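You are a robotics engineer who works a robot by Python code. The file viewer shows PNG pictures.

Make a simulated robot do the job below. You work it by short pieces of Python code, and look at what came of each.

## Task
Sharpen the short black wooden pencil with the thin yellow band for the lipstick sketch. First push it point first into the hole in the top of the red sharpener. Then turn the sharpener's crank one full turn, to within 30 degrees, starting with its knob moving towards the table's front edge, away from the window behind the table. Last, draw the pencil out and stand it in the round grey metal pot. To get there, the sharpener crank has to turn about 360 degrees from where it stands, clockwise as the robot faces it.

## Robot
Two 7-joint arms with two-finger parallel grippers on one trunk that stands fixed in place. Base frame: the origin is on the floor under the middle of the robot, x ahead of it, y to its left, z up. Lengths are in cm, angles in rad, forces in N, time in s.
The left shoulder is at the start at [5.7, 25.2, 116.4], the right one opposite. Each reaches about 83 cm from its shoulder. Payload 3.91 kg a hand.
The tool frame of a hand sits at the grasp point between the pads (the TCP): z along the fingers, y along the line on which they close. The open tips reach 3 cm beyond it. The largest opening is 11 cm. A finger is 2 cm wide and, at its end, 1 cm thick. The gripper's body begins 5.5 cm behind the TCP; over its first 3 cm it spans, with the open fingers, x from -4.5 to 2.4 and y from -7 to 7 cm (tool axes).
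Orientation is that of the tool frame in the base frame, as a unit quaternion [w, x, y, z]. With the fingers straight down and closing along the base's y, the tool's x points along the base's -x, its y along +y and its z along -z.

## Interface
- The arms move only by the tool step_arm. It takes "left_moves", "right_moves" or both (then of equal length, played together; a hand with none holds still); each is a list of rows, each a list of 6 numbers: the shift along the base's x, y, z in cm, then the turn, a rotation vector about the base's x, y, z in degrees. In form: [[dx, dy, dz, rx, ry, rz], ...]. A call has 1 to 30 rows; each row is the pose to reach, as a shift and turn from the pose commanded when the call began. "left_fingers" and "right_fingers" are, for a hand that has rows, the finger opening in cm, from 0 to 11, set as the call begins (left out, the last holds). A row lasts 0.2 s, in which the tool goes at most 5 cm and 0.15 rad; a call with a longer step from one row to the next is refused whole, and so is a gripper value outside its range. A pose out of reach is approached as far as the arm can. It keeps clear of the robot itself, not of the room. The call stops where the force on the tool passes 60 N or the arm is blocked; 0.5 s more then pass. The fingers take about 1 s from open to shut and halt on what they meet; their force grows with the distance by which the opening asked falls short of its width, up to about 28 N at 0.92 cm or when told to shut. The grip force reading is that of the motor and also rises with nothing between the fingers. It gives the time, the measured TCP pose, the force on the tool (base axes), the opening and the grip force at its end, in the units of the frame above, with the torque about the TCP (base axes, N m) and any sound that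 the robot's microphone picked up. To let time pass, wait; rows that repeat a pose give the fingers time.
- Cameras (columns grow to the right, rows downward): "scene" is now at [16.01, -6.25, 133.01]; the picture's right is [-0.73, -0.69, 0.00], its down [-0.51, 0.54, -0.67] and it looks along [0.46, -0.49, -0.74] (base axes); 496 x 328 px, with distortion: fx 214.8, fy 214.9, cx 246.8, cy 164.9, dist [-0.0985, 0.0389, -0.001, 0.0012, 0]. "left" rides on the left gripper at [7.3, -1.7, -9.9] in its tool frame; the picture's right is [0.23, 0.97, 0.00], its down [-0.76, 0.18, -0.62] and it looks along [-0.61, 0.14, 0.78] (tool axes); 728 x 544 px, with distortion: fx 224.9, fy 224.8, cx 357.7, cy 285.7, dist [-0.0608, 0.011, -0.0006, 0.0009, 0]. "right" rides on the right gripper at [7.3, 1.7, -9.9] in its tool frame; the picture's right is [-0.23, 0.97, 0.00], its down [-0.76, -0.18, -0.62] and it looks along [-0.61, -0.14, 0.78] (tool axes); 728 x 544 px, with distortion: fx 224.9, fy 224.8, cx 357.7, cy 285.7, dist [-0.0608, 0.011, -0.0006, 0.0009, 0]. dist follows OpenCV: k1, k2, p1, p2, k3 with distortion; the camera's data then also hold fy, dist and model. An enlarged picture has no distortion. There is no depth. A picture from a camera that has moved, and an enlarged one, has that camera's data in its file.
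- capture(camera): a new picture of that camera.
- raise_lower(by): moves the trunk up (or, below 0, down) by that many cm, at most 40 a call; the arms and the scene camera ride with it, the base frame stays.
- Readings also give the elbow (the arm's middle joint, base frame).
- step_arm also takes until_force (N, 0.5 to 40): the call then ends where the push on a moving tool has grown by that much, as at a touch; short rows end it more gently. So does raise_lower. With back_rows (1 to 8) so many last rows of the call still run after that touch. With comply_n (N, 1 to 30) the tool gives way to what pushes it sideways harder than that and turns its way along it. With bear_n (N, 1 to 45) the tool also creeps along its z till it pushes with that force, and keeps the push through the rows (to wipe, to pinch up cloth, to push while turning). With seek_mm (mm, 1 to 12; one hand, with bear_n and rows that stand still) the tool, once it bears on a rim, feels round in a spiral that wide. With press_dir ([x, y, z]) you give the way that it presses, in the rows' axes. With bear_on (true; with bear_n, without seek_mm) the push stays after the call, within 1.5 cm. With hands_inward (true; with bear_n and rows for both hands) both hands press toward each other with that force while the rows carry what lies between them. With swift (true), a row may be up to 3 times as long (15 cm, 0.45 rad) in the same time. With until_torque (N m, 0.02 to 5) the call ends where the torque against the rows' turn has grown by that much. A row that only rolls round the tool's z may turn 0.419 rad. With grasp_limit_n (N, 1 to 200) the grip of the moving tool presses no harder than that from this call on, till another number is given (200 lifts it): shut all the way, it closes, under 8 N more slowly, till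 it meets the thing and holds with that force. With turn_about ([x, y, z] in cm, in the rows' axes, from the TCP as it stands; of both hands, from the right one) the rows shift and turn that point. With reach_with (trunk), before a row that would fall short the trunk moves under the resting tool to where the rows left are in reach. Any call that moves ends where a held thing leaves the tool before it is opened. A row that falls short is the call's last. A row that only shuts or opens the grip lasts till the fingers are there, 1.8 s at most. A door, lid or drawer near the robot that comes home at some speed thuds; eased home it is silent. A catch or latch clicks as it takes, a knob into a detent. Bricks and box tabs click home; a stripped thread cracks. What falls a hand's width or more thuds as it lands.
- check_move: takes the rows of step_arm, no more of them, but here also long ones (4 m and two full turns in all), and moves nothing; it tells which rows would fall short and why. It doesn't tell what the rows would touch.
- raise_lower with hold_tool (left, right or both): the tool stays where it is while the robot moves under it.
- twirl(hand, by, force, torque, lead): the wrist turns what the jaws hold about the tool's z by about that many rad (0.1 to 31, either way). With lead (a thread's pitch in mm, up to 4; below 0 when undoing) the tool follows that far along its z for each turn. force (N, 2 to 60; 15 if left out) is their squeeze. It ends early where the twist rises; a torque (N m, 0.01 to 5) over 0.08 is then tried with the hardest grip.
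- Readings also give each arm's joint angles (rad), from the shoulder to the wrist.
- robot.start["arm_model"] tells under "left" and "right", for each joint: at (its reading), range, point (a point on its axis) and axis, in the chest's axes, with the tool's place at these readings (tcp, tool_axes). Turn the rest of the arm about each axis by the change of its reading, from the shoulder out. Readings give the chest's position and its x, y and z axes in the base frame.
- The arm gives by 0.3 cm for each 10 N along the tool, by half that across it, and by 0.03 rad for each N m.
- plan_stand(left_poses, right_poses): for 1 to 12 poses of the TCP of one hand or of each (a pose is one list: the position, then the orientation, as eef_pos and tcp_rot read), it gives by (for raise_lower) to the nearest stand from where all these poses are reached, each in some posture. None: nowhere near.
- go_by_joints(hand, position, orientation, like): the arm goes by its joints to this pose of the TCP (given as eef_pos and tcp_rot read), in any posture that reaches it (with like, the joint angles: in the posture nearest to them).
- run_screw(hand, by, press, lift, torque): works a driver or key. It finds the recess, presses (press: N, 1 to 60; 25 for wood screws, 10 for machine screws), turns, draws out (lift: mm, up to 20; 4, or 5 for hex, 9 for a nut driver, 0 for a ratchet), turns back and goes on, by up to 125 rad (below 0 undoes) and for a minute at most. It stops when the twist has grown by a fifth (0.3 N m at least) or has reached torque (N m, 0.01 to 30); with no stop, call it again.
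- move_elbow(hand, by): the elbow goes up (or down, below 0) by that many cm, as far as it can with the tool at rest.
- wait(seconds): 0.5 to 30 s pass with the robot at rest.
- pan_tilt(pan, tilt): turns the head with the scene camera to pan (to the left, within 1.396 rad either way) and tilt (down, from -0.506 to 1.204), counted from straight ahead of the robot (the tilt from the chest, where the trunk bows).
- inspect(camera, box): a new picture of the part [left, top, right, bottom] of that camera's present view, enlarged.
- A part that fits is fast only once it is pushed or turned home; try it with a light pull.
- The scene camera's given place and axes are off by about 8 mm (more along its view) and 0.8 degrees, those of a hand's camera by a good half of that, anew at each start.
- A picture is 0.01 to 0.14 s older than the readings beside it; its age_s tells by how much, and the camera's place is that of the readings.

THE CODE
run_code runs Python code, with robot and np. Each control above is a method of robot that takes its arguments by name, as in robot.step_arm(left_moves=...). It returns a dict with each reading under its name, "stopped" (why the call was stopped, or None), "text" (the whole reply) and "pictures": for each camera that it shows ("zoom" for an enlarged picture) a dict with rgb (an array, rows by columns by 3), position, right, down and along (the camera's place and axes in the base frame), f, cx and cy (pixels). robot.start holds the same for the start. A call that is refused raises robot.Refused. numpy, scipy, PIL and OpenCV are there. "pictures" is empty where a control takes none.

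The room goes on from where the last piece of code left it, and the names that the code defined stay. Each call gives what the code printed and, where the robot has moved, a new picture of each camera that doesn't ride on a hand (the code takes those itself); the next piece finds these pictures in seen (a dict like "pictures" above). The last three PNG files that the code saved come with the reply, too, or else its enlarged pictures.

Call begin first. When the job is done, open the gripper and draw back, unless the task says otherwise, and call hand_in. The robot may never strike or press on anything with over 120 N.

Request:
begin()

```text
The code runs in /workdir/runs/start0.
t: 0.0
left_eef_pos: [42.61, -7.49, 119.32]
left_tcp_rot: [0.0, -0.001, 1.0, 0.0]
left_force: [0.5, 0.0, 0.6]
left_wrist_torque: [-0.02, 0.02, 0.01]
left_grip_width: 10.99
left_grip_force: 0.1
left_joint angles: [2.314, -0.044, -1.286, 1.339, -1.302, 1.895, -1.67]
left_elbow: [36.67, 21.13, 127.55]
right_eef_pos: [29.64, -44.21, 112.97]
right_tcp_rot: [0.0, -0.001, 1.0, -0.001]
right_force: [-0.4, 0.4, -0.1]
right_wrist_torque: [0.0, 0.0, 0.01]
right_grip_width: 10.98
right_grip_force: 0.0
right_joint angles: [0.845, 2.264, -0.305, 2.208, 2.201, -1.37, 0.314]
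right_elbow: [0.05, -51.4, 136.35]
trunk travel left (down, up): [-42.5, 8.9]
chest position: [3.87, 0.04, 117.2]
chest axes: [[0.913, 0.0, -0.4079], [0.0, 1.0, 0.0], [0.4079, 0.0, 0.913]]
head pan, tilt: [-0.815, 0.838]
at 0 s; pictures: scene
```

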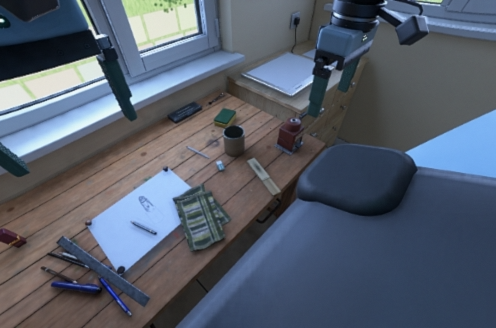

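```python
import numpy as np, cv2
from PIL import Image
print(robot.start.keys())
for k,v in robot.start.items():
    if k not in ('pictures','text'): print(k, v)
def save(p,name,scale=1):
    im=Image.fromarray(np.asarray(p['rgb']).astype(np.uint8))
    if scale!=1: im=im.resize((int(im.width*scale),int(im.height*scale)),Image.LANCZOS)
    im.save(name)
S0=robot.capture(camera='scene')['pictures']['scene']
L0=robot.capture(camera='left')['pictures']['left']
R0=robot.capture(camera='right')['pictures']['right']
print({k:v for k,v in S0.items() if k!='rgb'})
print({k:v for k,v in L0.items() if k!='rgb'})
print({k:v for k,v in R0.items() if k!='rgb'})
save(S0,'s.png',2.5);save(L0,'l.png',1.5);save(R0,'r.png',1.5)
```

```text
dict_keys(['stopped', 'text', 't', 'left_eef_pos', 'left_tcp_rot', 'left_force', 'left_wrist_torque', 'left_grip_width', 'left_grip_force', 'left_joint angles', 'left_elbow', 'right_eef_pos', 'right_tcp_rot', 'right_force', 'right_wrist_torque', 'right_grip_width', 'right_grip_force', 'right_joint angles', 'right_elbow', 'trunk travel left (down, up)', 'chest position', 'chest axes', 'head pan, tilt', 'pictures', 'arm_model'])
stopped None
t 0.0
left_eef_pos [42.61, -7.49, 119.32]
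left_tcp_rot [0.0, -0.001, 1.0, 0.0]
left_force [0.5, 0.0, 0.6]
left_wrist_torque [-0.02, 0.02, 0.01]
left_grip_width 10.99
left_grip_force 0.1
left_joint angles [2.314, -0.044, -1.286, 1.339, -1.302, 1.895, -1.67]
left_elbow [36.67, 21.13, 127.55]
right_eef_pos [29.64, -44.21, 112.97]
right_tcp_rot [0.0, -0.001, 1.0, -0.001]
right_force [-0.4, 0.4, -0.1]
right_wrist_torque [0.0, 0.0, 0.01]
right_grip_width 10.98
right_grip_force 0.0
right_joint angles [0.845, 2.264, -0.305, 2.208, 2.201, -1.37, 0.314]
right_elbow [0.05, -51.4, 136.35]
trunk travel left (down, up) [-42.5, 8.9]
chest position [3.87, 0.04, 117.2]
chest axes [[0.913, 0.0, -0.4079], [0.0, 1.0, 0.0], [0.4079, 0.0, 0.913]]
head pan, tilt [-0.815, 0.838]
arm_model {'left': {'at': [2.31431, -0.04311, -1.28701, 1.33797, -1.30271, 1.89525, -1.66976], 'range': [[-1.15192, 2.96706], [-0.40143, 2.56563], [-2.56563, 2.56563], [0.03491, 2.51327], [-2.86234, 2.86234], [-2.00713, 2.00713], [-3.00197, 3.00197]], 'point': [[2.0, 18.2, 0.0], [2.0, 25.2, 0.0], [9.34, 24.77, 6.75], [25.81, 20.89, 23.04], [27.68, 12.16, 28.13], [26.75, -7.54, 35.01], [28.99, -7.55, 29.99]], 'axis': [[0.0, -1.0, 0.0], [-0.6769, 0.0, 0.7361], [-0.7354, 0.043, -0.6763], [0.641, -0.2798, -0.7148], [0.0444, 0.9432, -0.3293], [0.9087, 0.0989, 0.4057], [-0.4077, 0.0, 0.9131]], 'slides': [False, False, False, False, False, False, False], 'tcp': [34.49, -7.55, 17.66], 'tool_axes': [[-0.9131, -0.0001, -0.4077], [-0.0001, 1.0, -0.0001], [0.4077, 0.0, -0.9131]]}, 'right': {'at': [0.84509, 2.26439, -0.30526, 2.20732, 2.20069, -1.36939, 0.31364], 'range': [[-1.15192, 2.96706], [-0.40143, 2.56563], [-2.56563, 2.56563], [0.03491, 2.51327], [-2.86234, 2.86234], [-2.00713, 2.00713], [-3.00197, 3.00197]], 'point': [[2.0, -18.2, 0.0], [2.0, -25.2, 0.0], [-2.77, -32.88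, 4.24], [-11.5, -51.37, 15.8], [-2.05, -50.59, 19.77], [17.43, -44.27, 23.91], [19.67, -44.27, 18.89]], 'axis': [[0.0, -1.0, 0.0], [-0.6637, 0.0, -0.748], [-0.4782, -0.7689, 0.4243], [-0.3491, 0.6098, 0.7115], [0.9323, 0.3026, 0.1982], [0.282, -0.9512, 0.1256], [0.4085, 0.0006, -0.9128]], 'slides': [False, False, False, False, False, False, False], 'tcp': [25.19, -44.26, 6.57], 'tool_axes': [[-0.9128, -0.0003, -0.4085], [-0.0005, 1.0, 0.0004], [0.4085, 0.0006, -0.9128]]}}
{'position': array([ 16.01,  -6.25, 133.01]), 'right': array([-0.728 , -0.6856,  0.    ]), 'down': array([-0.5096,  0.5412, -0.6689]), 'along': array([ 0.4586, -0.4869, -0.7434]), 'f': 214.8, 'cx': 246.8, 'cy': 164.9, 'fy': 214.9, 'dist': array([-0.0985,  0.0389, -0.001 ,  0.0012,  0.    ]), 'model': 'radial', 'age_s': 0.043}
{'position': array([ 35.23,  -9.15, 129.14]), 'right': array([-2.265e-01,  9.740e-01,  4.000e-04]), 'down': array([0.7627, 0.177 , 0.6221]), 'along': array([ 0.6059,  0.1412, -0.7829]), 'f': 224.9, 'cx': 357.7, 'cy': 285.7, 'fy': 224.8, 'dist': array([-0.0608,  0.011 , -0.0006,  0.0009,  0.    ]), 'model': 'radial', 'age_s': 0.045}
{'position': array([ 22.16, -42.48, 122.76]), 'right': array([2.269e-01, 9.739e-01, 2.000e-04]), 'down': array([ 0.7615, -0.1775,  0.6233]), 'along': array([ 0.6071, -0.1413, -0.7819]), 'f': 224.9, 'cx': 357.7, 'cy': 285.7, 'fy': 224.8, 'dist': array([-0.0608,  0.011 , -0.0006,  0.0009,  0.    ]), 'model': 'radial', 'age_s': 0.027}
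at 0 s; pictures: s.png, l.png, r.png
```

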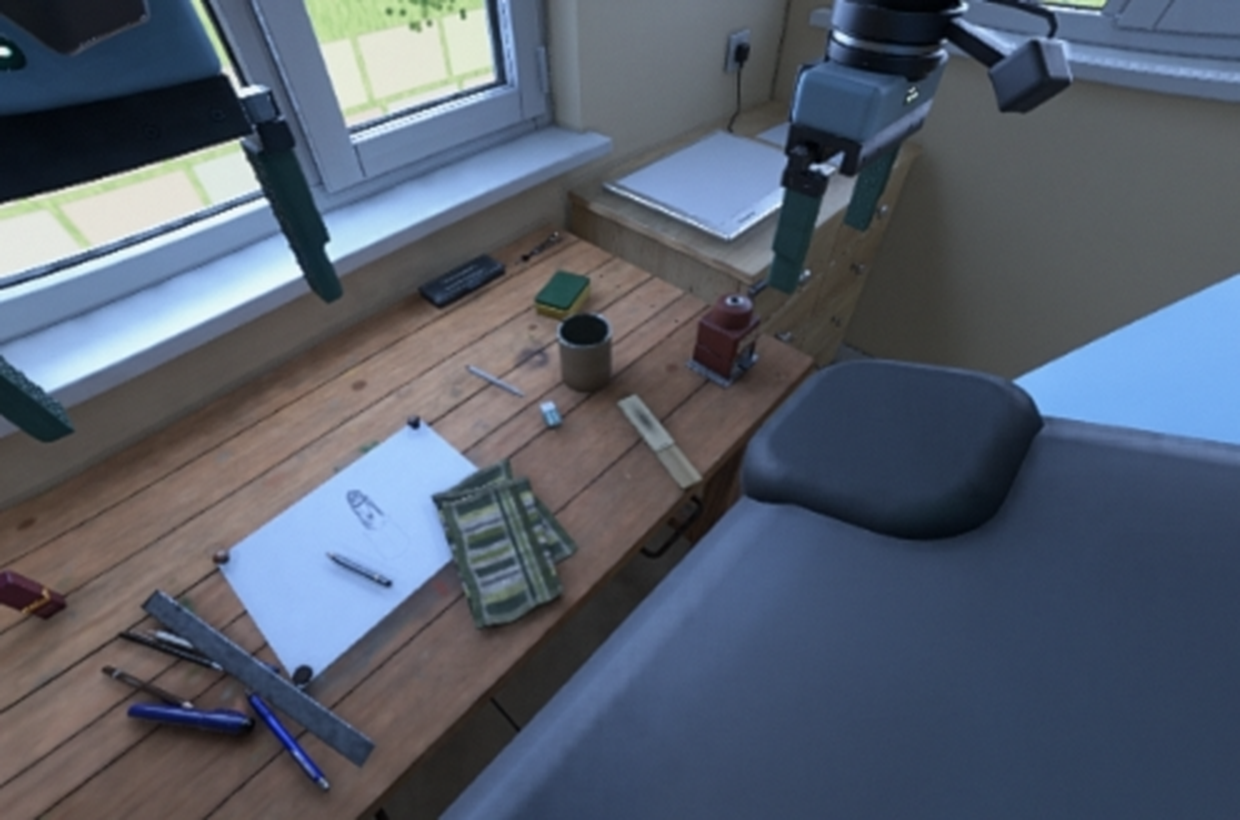

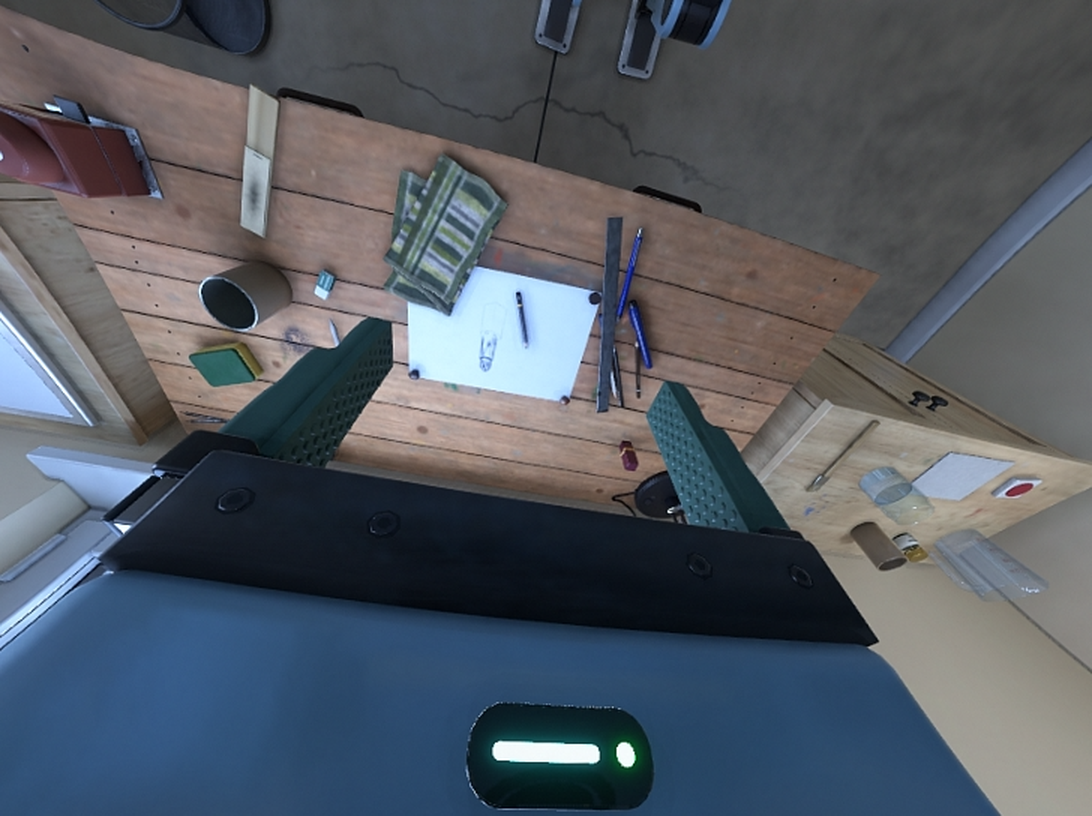

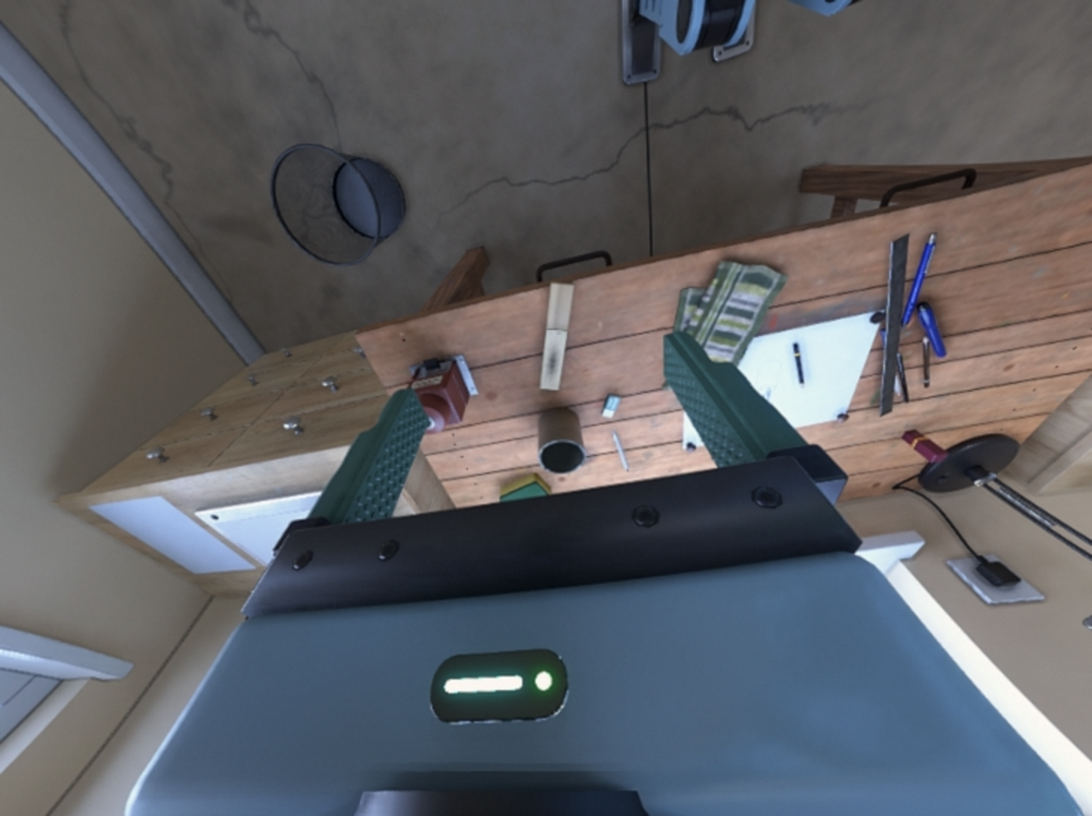

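```python
def zoom(cam,box,name=None,scale=1):
    r=robot.inspect(camera=cam,box=box)
    p=r['pictures']['zoom']
    if name: save(p,name,scale)
    return p
Z1=zoom('scene',[255,100,325,170],'z1.png')
Z2=zoom('left',[305,170,405,270],'z2.png')
Z3=zoom('left',[370,140,500,290],'z3.png')
for z in (Z1,Z2,Z3): print(z['rgb'].shape,{k:v for k,v in z.items() if k!='rgb'})
```

```text
(324, 496, 3) {'position': array([ 16.01,  -6.25, 133.01]), 'right': array([-0.728 , -0.6856,  0.    ]), 'down': array([-0.5096,  0.5412, -0.6689]), 'along': array([ 0.4586, -0.4869, -0.7434]), 'f': 977.3, 'cx': 48.1, 'cy': 300.7, 'age_s': 0.043}
(543, 728, 3) {'position': array([ 35.23,  -9.15, 129.14]), 'right': array([-2.265e-01,  9.740e-01,  4.000e-04]), 'down': array([0.7627, 0.177 , 0.6221]), 'along': array([ 0.6059,  0.1412, -0.7829]), 'f': 1194.3, 'cx': 379.1, 'cy': 626.2, 'age_s': 0.045}
(543, 728, 3) {'position': array([ 35.23,  -9.15, 129.14]), 'right': array([-2.265e-01,  9.740e-01,  4.000e-04]), 'down': array([0.7627, 0.177 , 0.6221]), 'along': array([ 0.6059,  0.1412, -0.7829]), 'f': 778.4, 'cx': 85.3, 'cy': 527.1, 'age_s': 0.045}
at 0 s; pictures: z1.png, z2.png, z3.png
```

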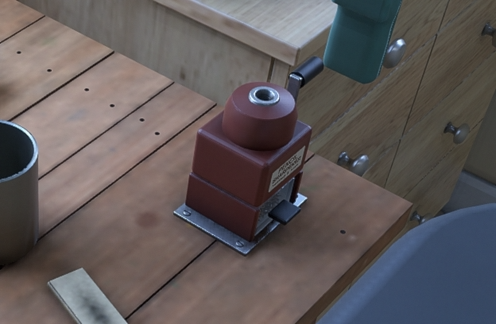

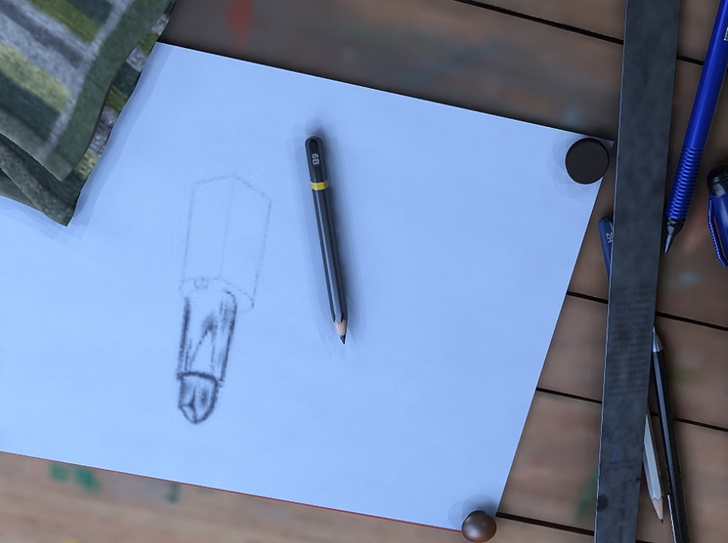

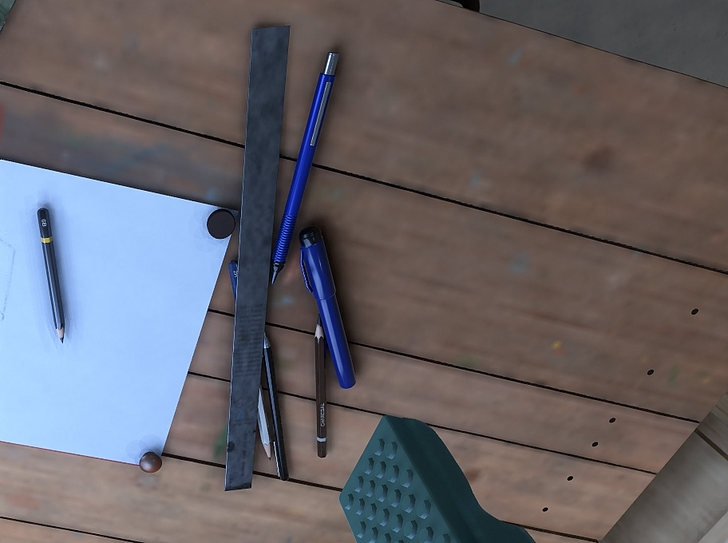

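```python
from scipy.spatial.transform import Rotation as Rot
def ray(p,u,v):
    f=p['f']; fy=p.get('fy',f)
    if 'dist' in p and p['dist'] is not None:
        K=np.array([[f,0,p['cx']],[0,fy,p['cy']],[0,0,1]])
        xy=cv2.undistortPointsIter(np.array([[[u,v]]],float),K,np.array(p['dist'],float),None,None,(cv2.TERM_CRITERIA_COUNT|cv2.TERM_CRITERIA_EPS,100,1e-9))[0,0]
    else: xy=np.array([(u-p['cx'])/f,(v-p['cy'])/fy])
    d=xy[0]*np.array(p['right'])+xy[1]*np.array(p['down'])+np.array(p['along'])
    return np.array(p['position'],float),d/np.linalg.norm(d)
def proj(p,X):
    d=np.array(X,float)-np.array(p['position'])
    c=np.array([d@p['right'],d@p['down'],d@p['along']])
    x,y=c[0]/c[2],c[1]/c[2]
    f=p['f']; fy=p.get('fy',f)
    if 'dist' in p and p['dist'] is not None:
        k1,k2,p1,p2,k3=p['dist']; r2=x*x+y*y
        s=1+k1*r2+k2*r2*r2+k3*r2**3
        x,y=x*s+2*p1*x*y+p2*(r2+2*x*x), y*s+p1*(r2+2*y*y)+2*p2*x*y
    return np.array([f*x+p['cx'],fy*y+p['cy']])
def tri(*obs):
    A=np.zeros((3,3));b=np.zeros(3);rs=[]
    for p,u,v in obs:
        o,d=ray(p,u,v);M=np.eye(3)-np.outer(d,d);A+=M;b+=M@o;rs.append((o,M))
    X=np.linalg.solve(A,b)
    return X.round(2),[round(float(np.linalg.norm(M@(X-o))),2) for o,M in rs]
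def onz(p,u,v,z):
    o,d=ray(p,u,v);return (o+d*(z-o[2])/d[2]).round(2)
Z4=zoom('right',[500,210,565,275],'z4.png')
Z5=zoom('right',[255,220,335,300],'z5.png')
Z6=zoom('left',[0,50,130,150],'z6.png')
```

```text
at 0 s; pictures: z4.png, z5.png, z6.png
```

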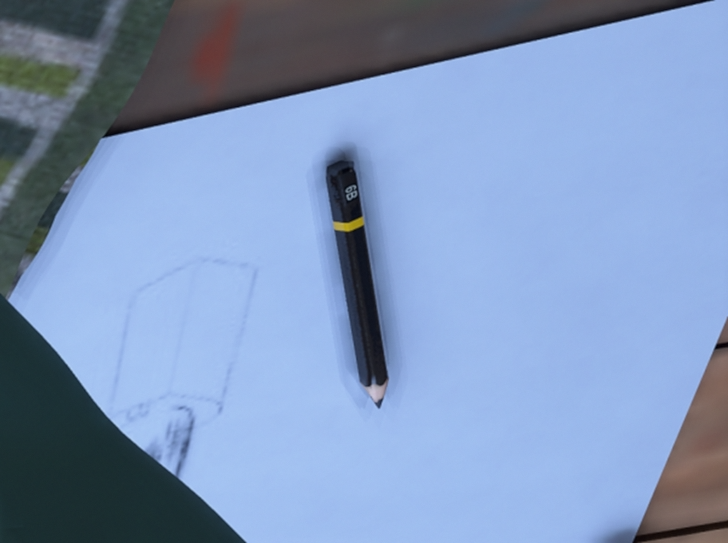

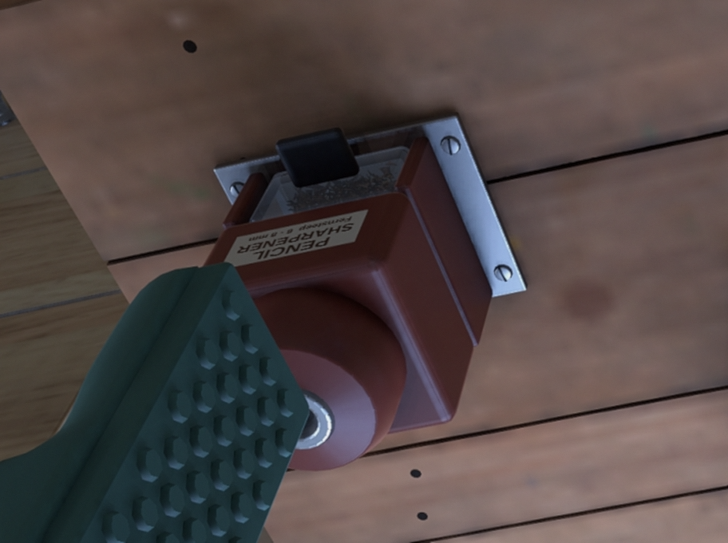

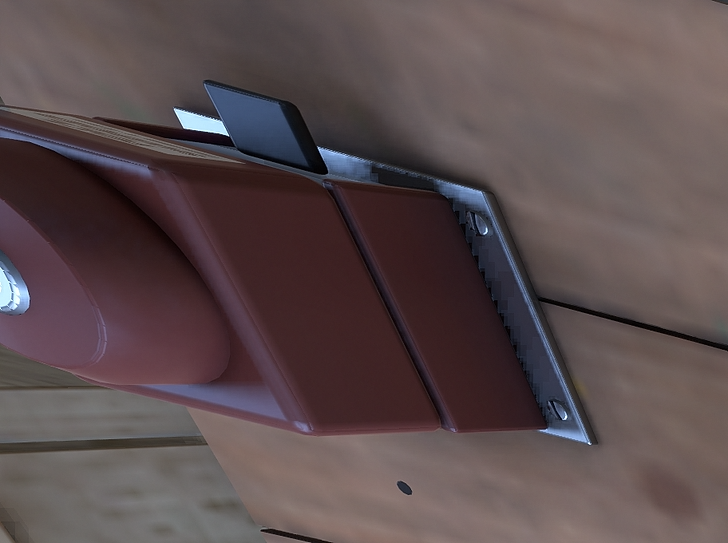

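```python
print('tip',tri((Z2,343,343),(Z4,379,408)))
print('end',tri((Z2,313,139),(Z4,340,163)))
print('band',tri((Z2,319.5,186),(Z4,348,226)))
print('plate corner -x+y',tri((Z1,246,254),(Z5,457,116),(Z6,490,192)))
print('plate corner +x+y',tri((Z1,174,212),(Z5,526,290),(Z6,596,444)))
print('screw1',tri((Z1,239,243),(Z5,450,145),(Z6,480,224)))
print('screw2',tri((Z1,187,212),(Z5,503,273),(Z6,559,410)))
print('hole',tri((Z1,264,95),(Z5,305,418)))
```

```text
tip (array([60.37, -5.2 , 75.41]), [0.2, 0.2])
end (array([51.34, -8.45, 75.48]), [0.21, 0.21])
band (array([53.29, -7.83, 75.62]), [0.3, 0.3])
plate corner -x+y (array([ 41.81, -58.03,  76.83]), [0.77, 0.38, 0.48])
plate corner +x+y (array([ 49.08, -58.14,  76.62]), [0.93, 0.45, 0.54])
screw1 (array([ 42.8 , -58.58,  76.99]), [0.88, 0.44, 0.49])
screw2 (array([ 48.08, -58.61,  76.94]), [0.94, 0.48, 0.51])
hole (array([ 45.96, -62.76,  87.45]), [0.56, 0.56])
at 0 s; pictures: none, as the robot has not moved
```

```python
ST={'r':robot.start}
def q2R(q): return Rot.from_quat([q[1],q[2],q[3],q[0]])
def R2q(R):
    x,y,z,w=R.as_quat(); return [w,x,y,z]
def upd(r): ST['r']=r; return r
def pose(h='right'):
    r=ST['r']; return np.array(r[h+'_eef_pos'],float), q2R(r[h+'_tcp_rot'])
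CMD={h:pose(h) for h in ('left','right')}
def brief(r,h='right'):
    print('t',r.get('t'),'stopped',r['stopped'],'pos',r[h+'_eef_pos'],'rot',r[h+'_tcp_rot'],'F',r[h+'_force'],'T',r[h+'_wrist_torque'],'w',r[h+'_grip_width'],'gf',r[h+'_grip_force'])
    print('   joints',r[h+'_joint angles'],'elbow',r[h+'_elbow'],'chest',r['chest position'])
    for l in r['text'].split('\n'):
        if 'sound' in l.lower() or 'short' in l.lower() or 'heard' in l.lower(): print('  !',l)
def rows_to(P,R,h='right',step=3.0,astep=0.12,nmin=1):
    p0,R0_=pose(h)
    dp=np.array(P,float)-p0
    rv=(R*R0_.inv()).as_rotvec() if R is not None else np.zeros(3)
    n=max(nmin,int(np.ceil(np.linalg.norm(dp)/step)),int(np.ceil(np.linalg.norm(rv)/astep)))
    return [[float(x) for x in list(dp*i/n)+list(np.degrees(rv*i/n))] for i in range(1,n+1)]
def goto(P,R=None,h='right',step=3.0,astep=0.12,fingers=None,quiet=False,**kw):
    if R is None: R=pose(h)[1]
    while True:
        rows=rows_to(P,R,h,step,astep)
        last=len(rows)<=30
        a={h+'_moves':rows[:30]}
        if fingers is not None: a[h+'_fingers']=fingers
        r=upd(robot.step_arm(**a,**kw))
        if last or r['stopped']: break
    if not quiet: brief(r,h)
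    return r
def chk(P,R=None,h='right',step=5,astep=0.2):
    if R is None: R=pose(h)[1]
    rows=rows_to(P,R,h,step,astep)
    r=robot.check_move(**{h+'_moves':rows}); print(r['text']); return r
def cap(c): return robot.capture(camera=c)['pictures'][c]
def frame(z,x):
    z=np.array(z,float);z/=np.linalg.norm(z);x=np.array(x,float);x-=z*(x@z);x/=np.linalg.norm(x)
    return Rot.from_matrix(np.c_[x,np.cross(z,x),z])
DOWN=frame([0,0,-1],[-1,0,0])
chk([44,-72,110],DOWN)
```

```text
every row is in reach
at 0 s; pictures: scene
```

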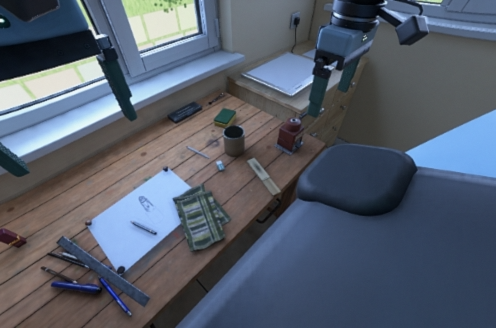

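```python
goto([46,-70,108],DOWN)
A1=cap('right'); save(A1,'a1.png',1.5)
c=proj(A1,[45.5,-66,83]);print(c)
A1z=zoom('right',[int(c[0]-80),int(c[1]-60),int(c[0]+80),int(c[1]+60)],'a1z.png')
S1z=zoom('scene',[250,95,340,160],'s1z.png',1.5)
```

```text
t 2.8 stopped None pos [45.8, -69.85, 107.97] rot [0.0, -0.002, 1.0, 0.0] F [0.0, 0.0, 0.9] T [0.0, -0.02, -0.02] w 10.98 gf 0.0
   joints [-0.314, 2.128, 0.257, 0.82, 2.246, -1.48, -0.504] elbow [20.14, -53.26, 127.73] chest [3.91, 0.04, 117.22]
[382.88967613 167.27530793]
at 3 s; pictures: scene, a1.png, a1z.png, s1z.png
```

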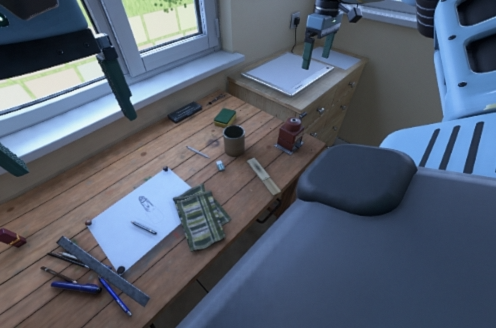

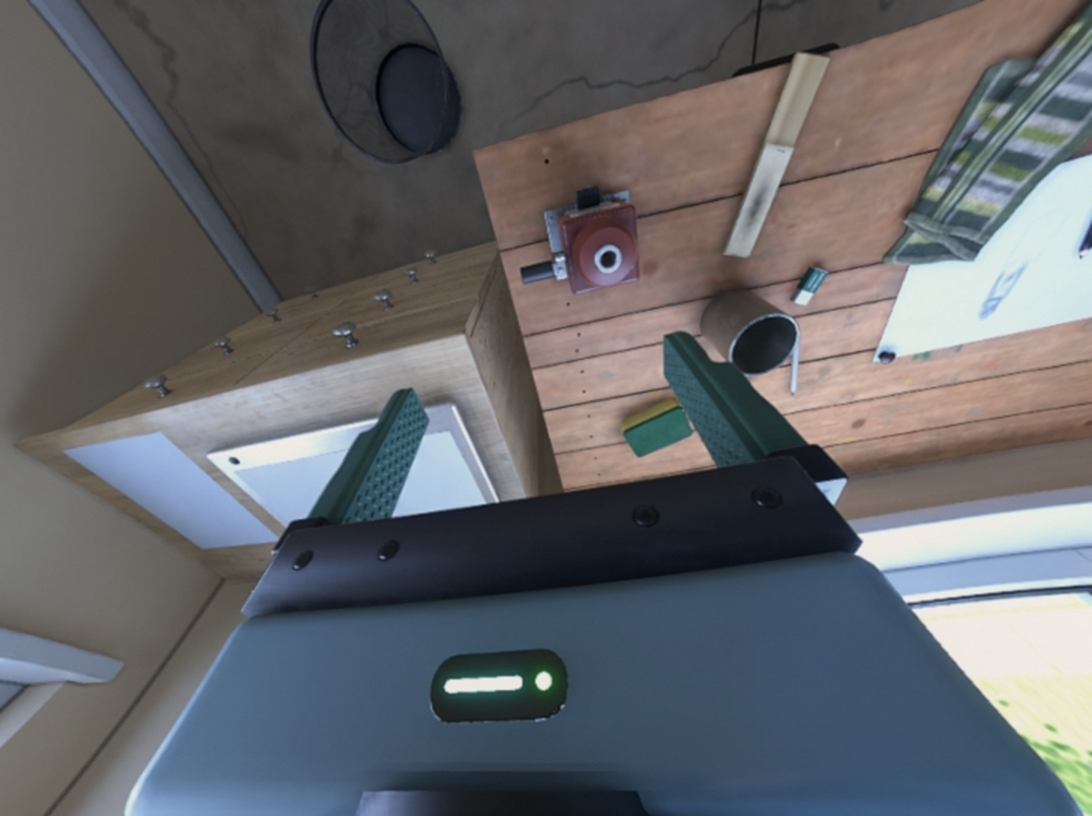

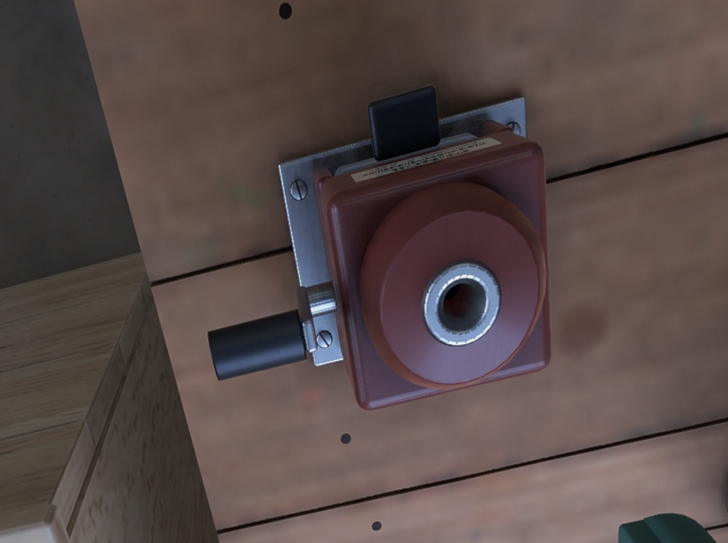

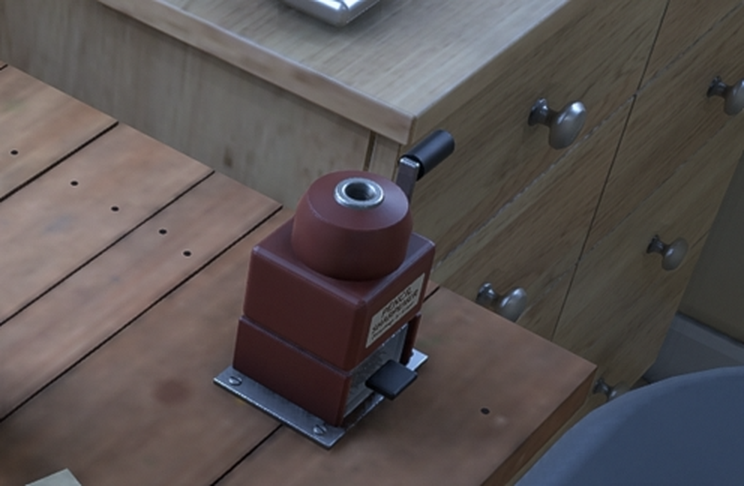

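```python
print('hole',tri((S1z,358/1.5,191/1.5),(A1z,462,304)))
print('knob end',tri((S1z,446/1.5,141/1.5),(A1z,213,355)))
print('cab corner',tri((S1z,412/1.5,117/1.5),(A1,465/1.5,333/1.5)))
print('screw1',tri((Z5,450,145),(Z6,480,224),(A1z,513,128)))
goto([42,-79,106],DOWN)
A2=cap('right'); save(A2,'a2.png',1.5)
c=proj(A2,[45.5,-66,83]);print(c)
A2z=zoom('right',[int(c[0]-80),int(c[1]-60),int(c[0]+80),int(c[1]+60)],'a2z.png')
```

```text
hole (array([ 46.31, -63.42,  87.22]), [0.48, 0.48])
knob end (array([ 46.08, -70.94,  86.52]), [0.39, 0.39])
cab corner (array([ 52.19, -79.29,  81.  ]), [0.63, 0.63])
screw1 (array([ 42.85, -59.46,  76.03]), [0.22, 0.42, 0.35])
t 4.3 stopped None pos [42.8, -76.88, 106.55] rot [0.002, 0.002, 1.0, 0.002] F [-0.4, 0.6, 0.1] T [0.0, 0.02, -0.01] w 10.98 gf 0.2
   joints [-0.766, 2.171, 0.393, 0.173, 2.454, -1.651, -0.888] elbow [24.85, -52.27, 120.64] chest [3.9, -0.05, 116.9]
  ! right hand out of reach, approached as far as the arm can: row 4 (row 4: the arm is stretched; short by 2.7 cm and 0.0 rad)
[436.531025   179.98297466]
at 4 s; pictures: scene, a2.png, a2z.png
```

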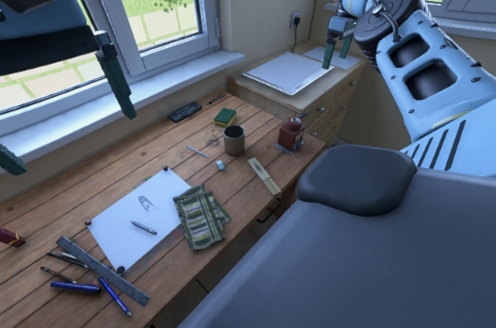

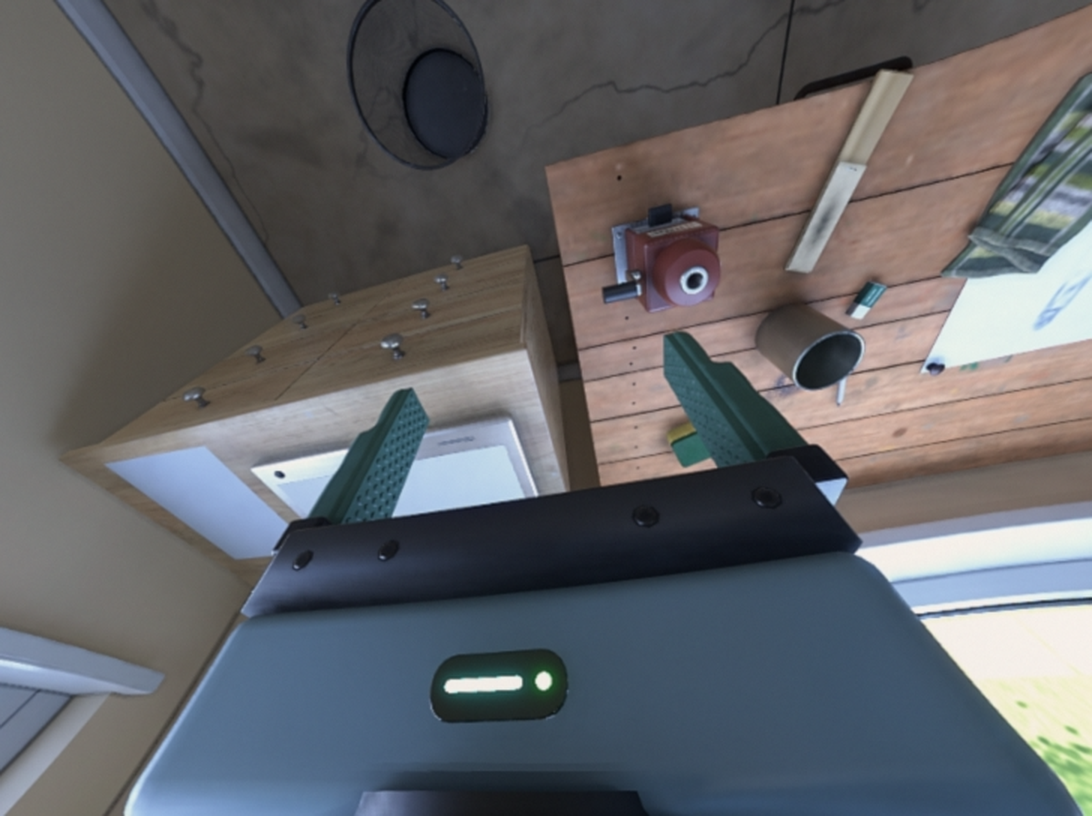

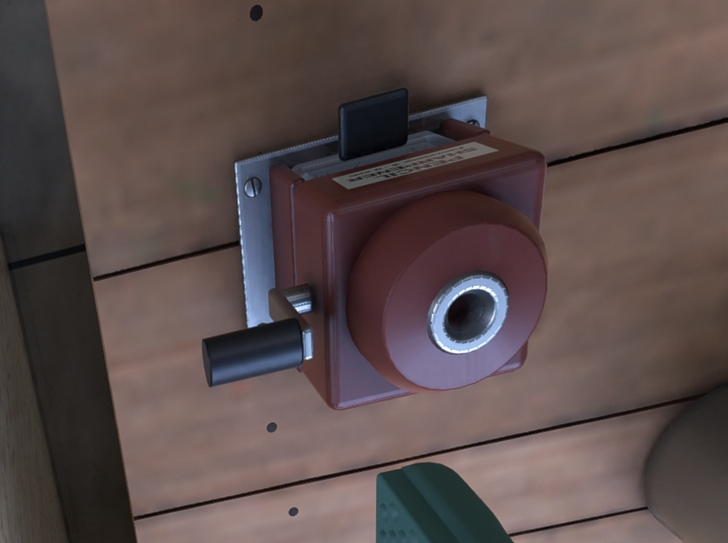

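```python
CR=frame([0,0,-1],[0,-1,0])
def look(name,X,half=80):
    P=cap('right'); c=proj(P,X)
    b=[int(c[0]-half),int(c[1]-half*0.75),int(c[0]+half),int(c[1]+half*0.75)]
    b=[max(0,b[0]),max(0,b[1]),min(728,b[2]),min(544,b[3])]
    Pz=zoom('right',b,name+'z.png'); P['pose']=pose(); Pz['pose']=pose()
    return P,Pz
goto([42,-70,103],DOWN)
chk([42,-70,100],CR)
goto([42,-70,100],CR)
A3,A3z=look('a3',[45.5,-66,83],90)
save(A3,'a3.png',1.5)
```

```text
t 5.8 stopped None pos [42.01, -69.78, 102.93] rot [-0.001, -0.002, 1.0, -0.004] F [0.6, 0.7, -0.1] T [0.0, -0.01, -0.02] w 10.98 gf 0.0
   joints [-0.096, 2.011, 0.059, 1.096, 2.142, -1.339, -0.415] elbow [15.51, -55.16, 127.38] chest [3.9, 0.0, 117.22]
every row is in reach
t 8.9 stopped None pos [42.17, -70.11, 99.94] rot [-0.004, -0.706, 0.708, 0.003] F [0.2, -0.3, 0.0] T [0.01, 0.02, -0.02] w 10.98 gf 0.0
   joints [-0.246, 1.913, 0.283, 1.079, 2.004, -1.365, -1.946] elbow [15.32, -56.33, 124.43] chest [3.93, -0.02, 117.28]
at 9 s; pictures: scene, a3z.png, a3.png
```

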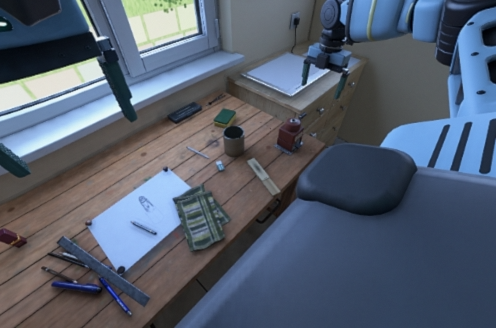

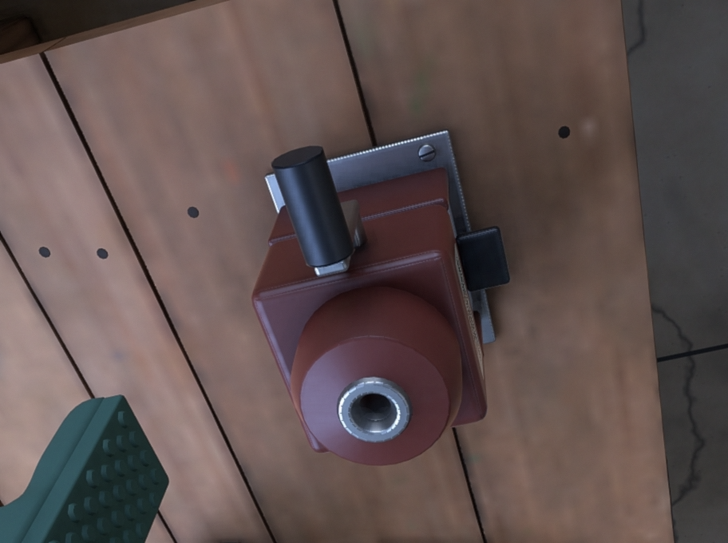

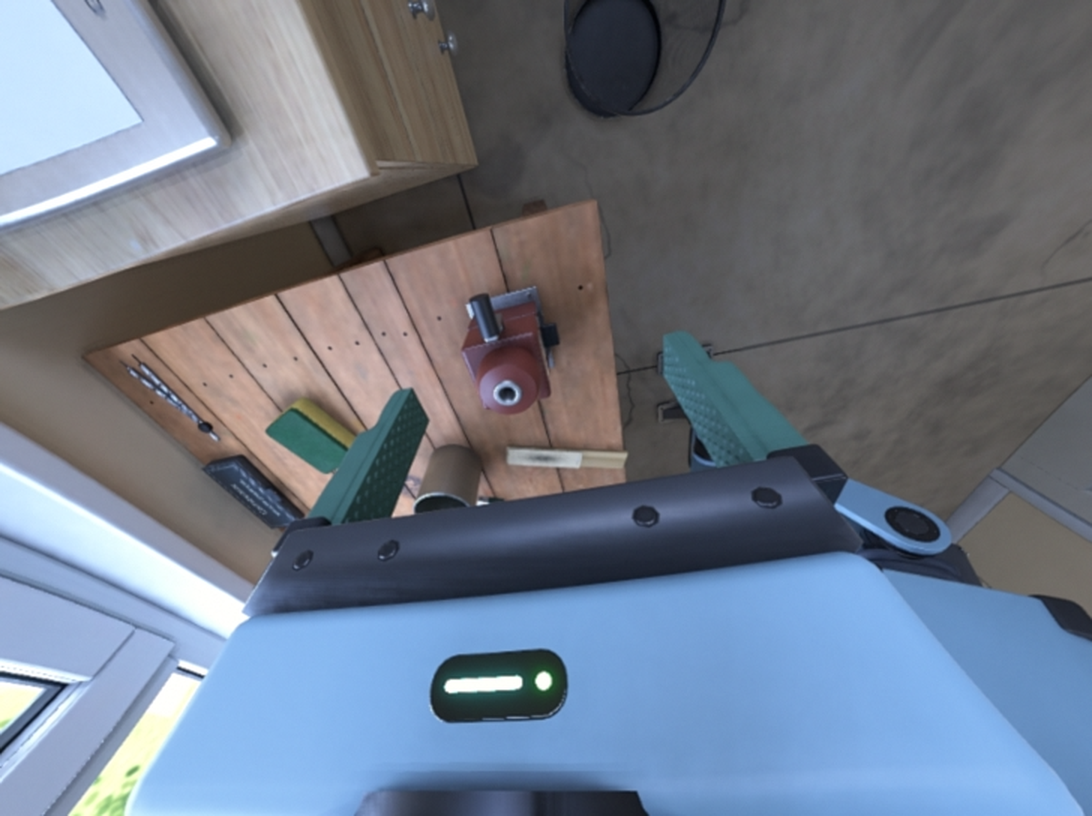

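```python
goto([33,-73,97],CR,fingers=1.0)
goto([33,-73,85],CR)
A4,A4z=look('a4',[45.5,-66,82],90)
save(A4,'a4.png',1.5)
```

```text
t 10.4 stopped None pos [33.11, -72.73, 97.12] rot [-0.003, 0.709, -0.705, 0.001] F [0.2, -0.4, -0.3] T [0.01, 0.03, 0.01] w 1.02 gf 0.0
   joints [0.213, 1.326, 0.55, 1.278, 1.239, -1.813, -2.0] elbow [6.63, -58.04, 109.94] chest [3.91, -0.02, 117.32]
t 11.9 stopped None pos [32.98, -73.26, 84.88] rot [-0.002, -0.706, 0.708, 0.002] F [-0.1, 0.7, -0.5] T [0.0, 0.0, 0.05] w 1.02 gf 0.0
   joints [0.298, 1.21, 0.274, 1.161, 1.182, -1.562, -2.046] elbow [7.18, -56.62, 105.27] chest [3.91, -0.01, 117.32]
at 12 s; pictures: scene, a4z.png, a4.png
```

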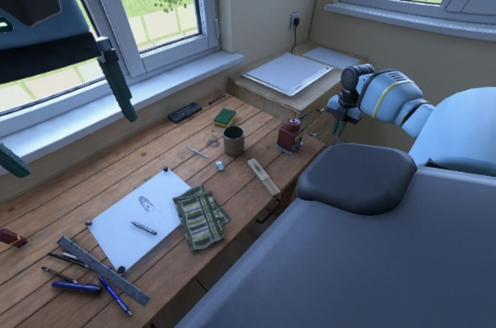

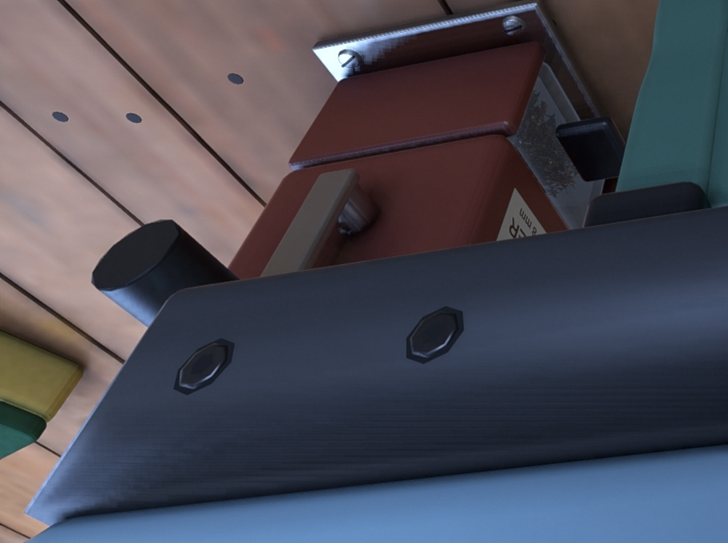

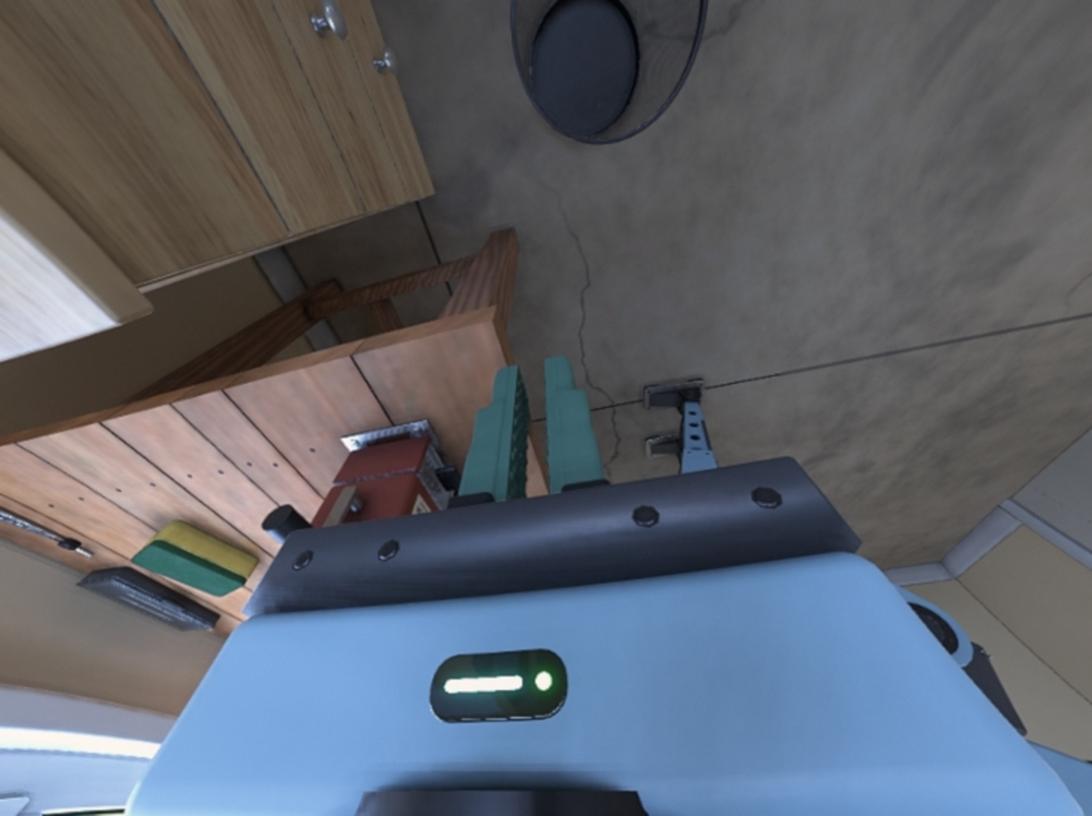

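```python
Rv=frame([0.6,0.3,-0.74],[0,-1,0])
chk([34,-72,86],Rv)
goto([34,-72,86],Rv)
A5,A5z=look('a5',[45.5,-66,82],80)
save(A5,'a5.png',1.5)
```

```text
every row is in reach
t 13.6 stopped None pos [34.04, -72.11, 85.97] rot [-0.335, 0.692, -0.625, 0.135] F [-0.1, -0.4, 0.4] T [0.0, 0.05, 0.01] w 1.02 gf 0.1
   joints [0.187, 0.937, 0.81, 1.114, 1.501, -1.471, -2.508] elbow [3.32, -53.19, 98.44] chest [3.92, -0.03, 117.31]
at 14 s; pictures: scene, a5z.png, a5.png
```

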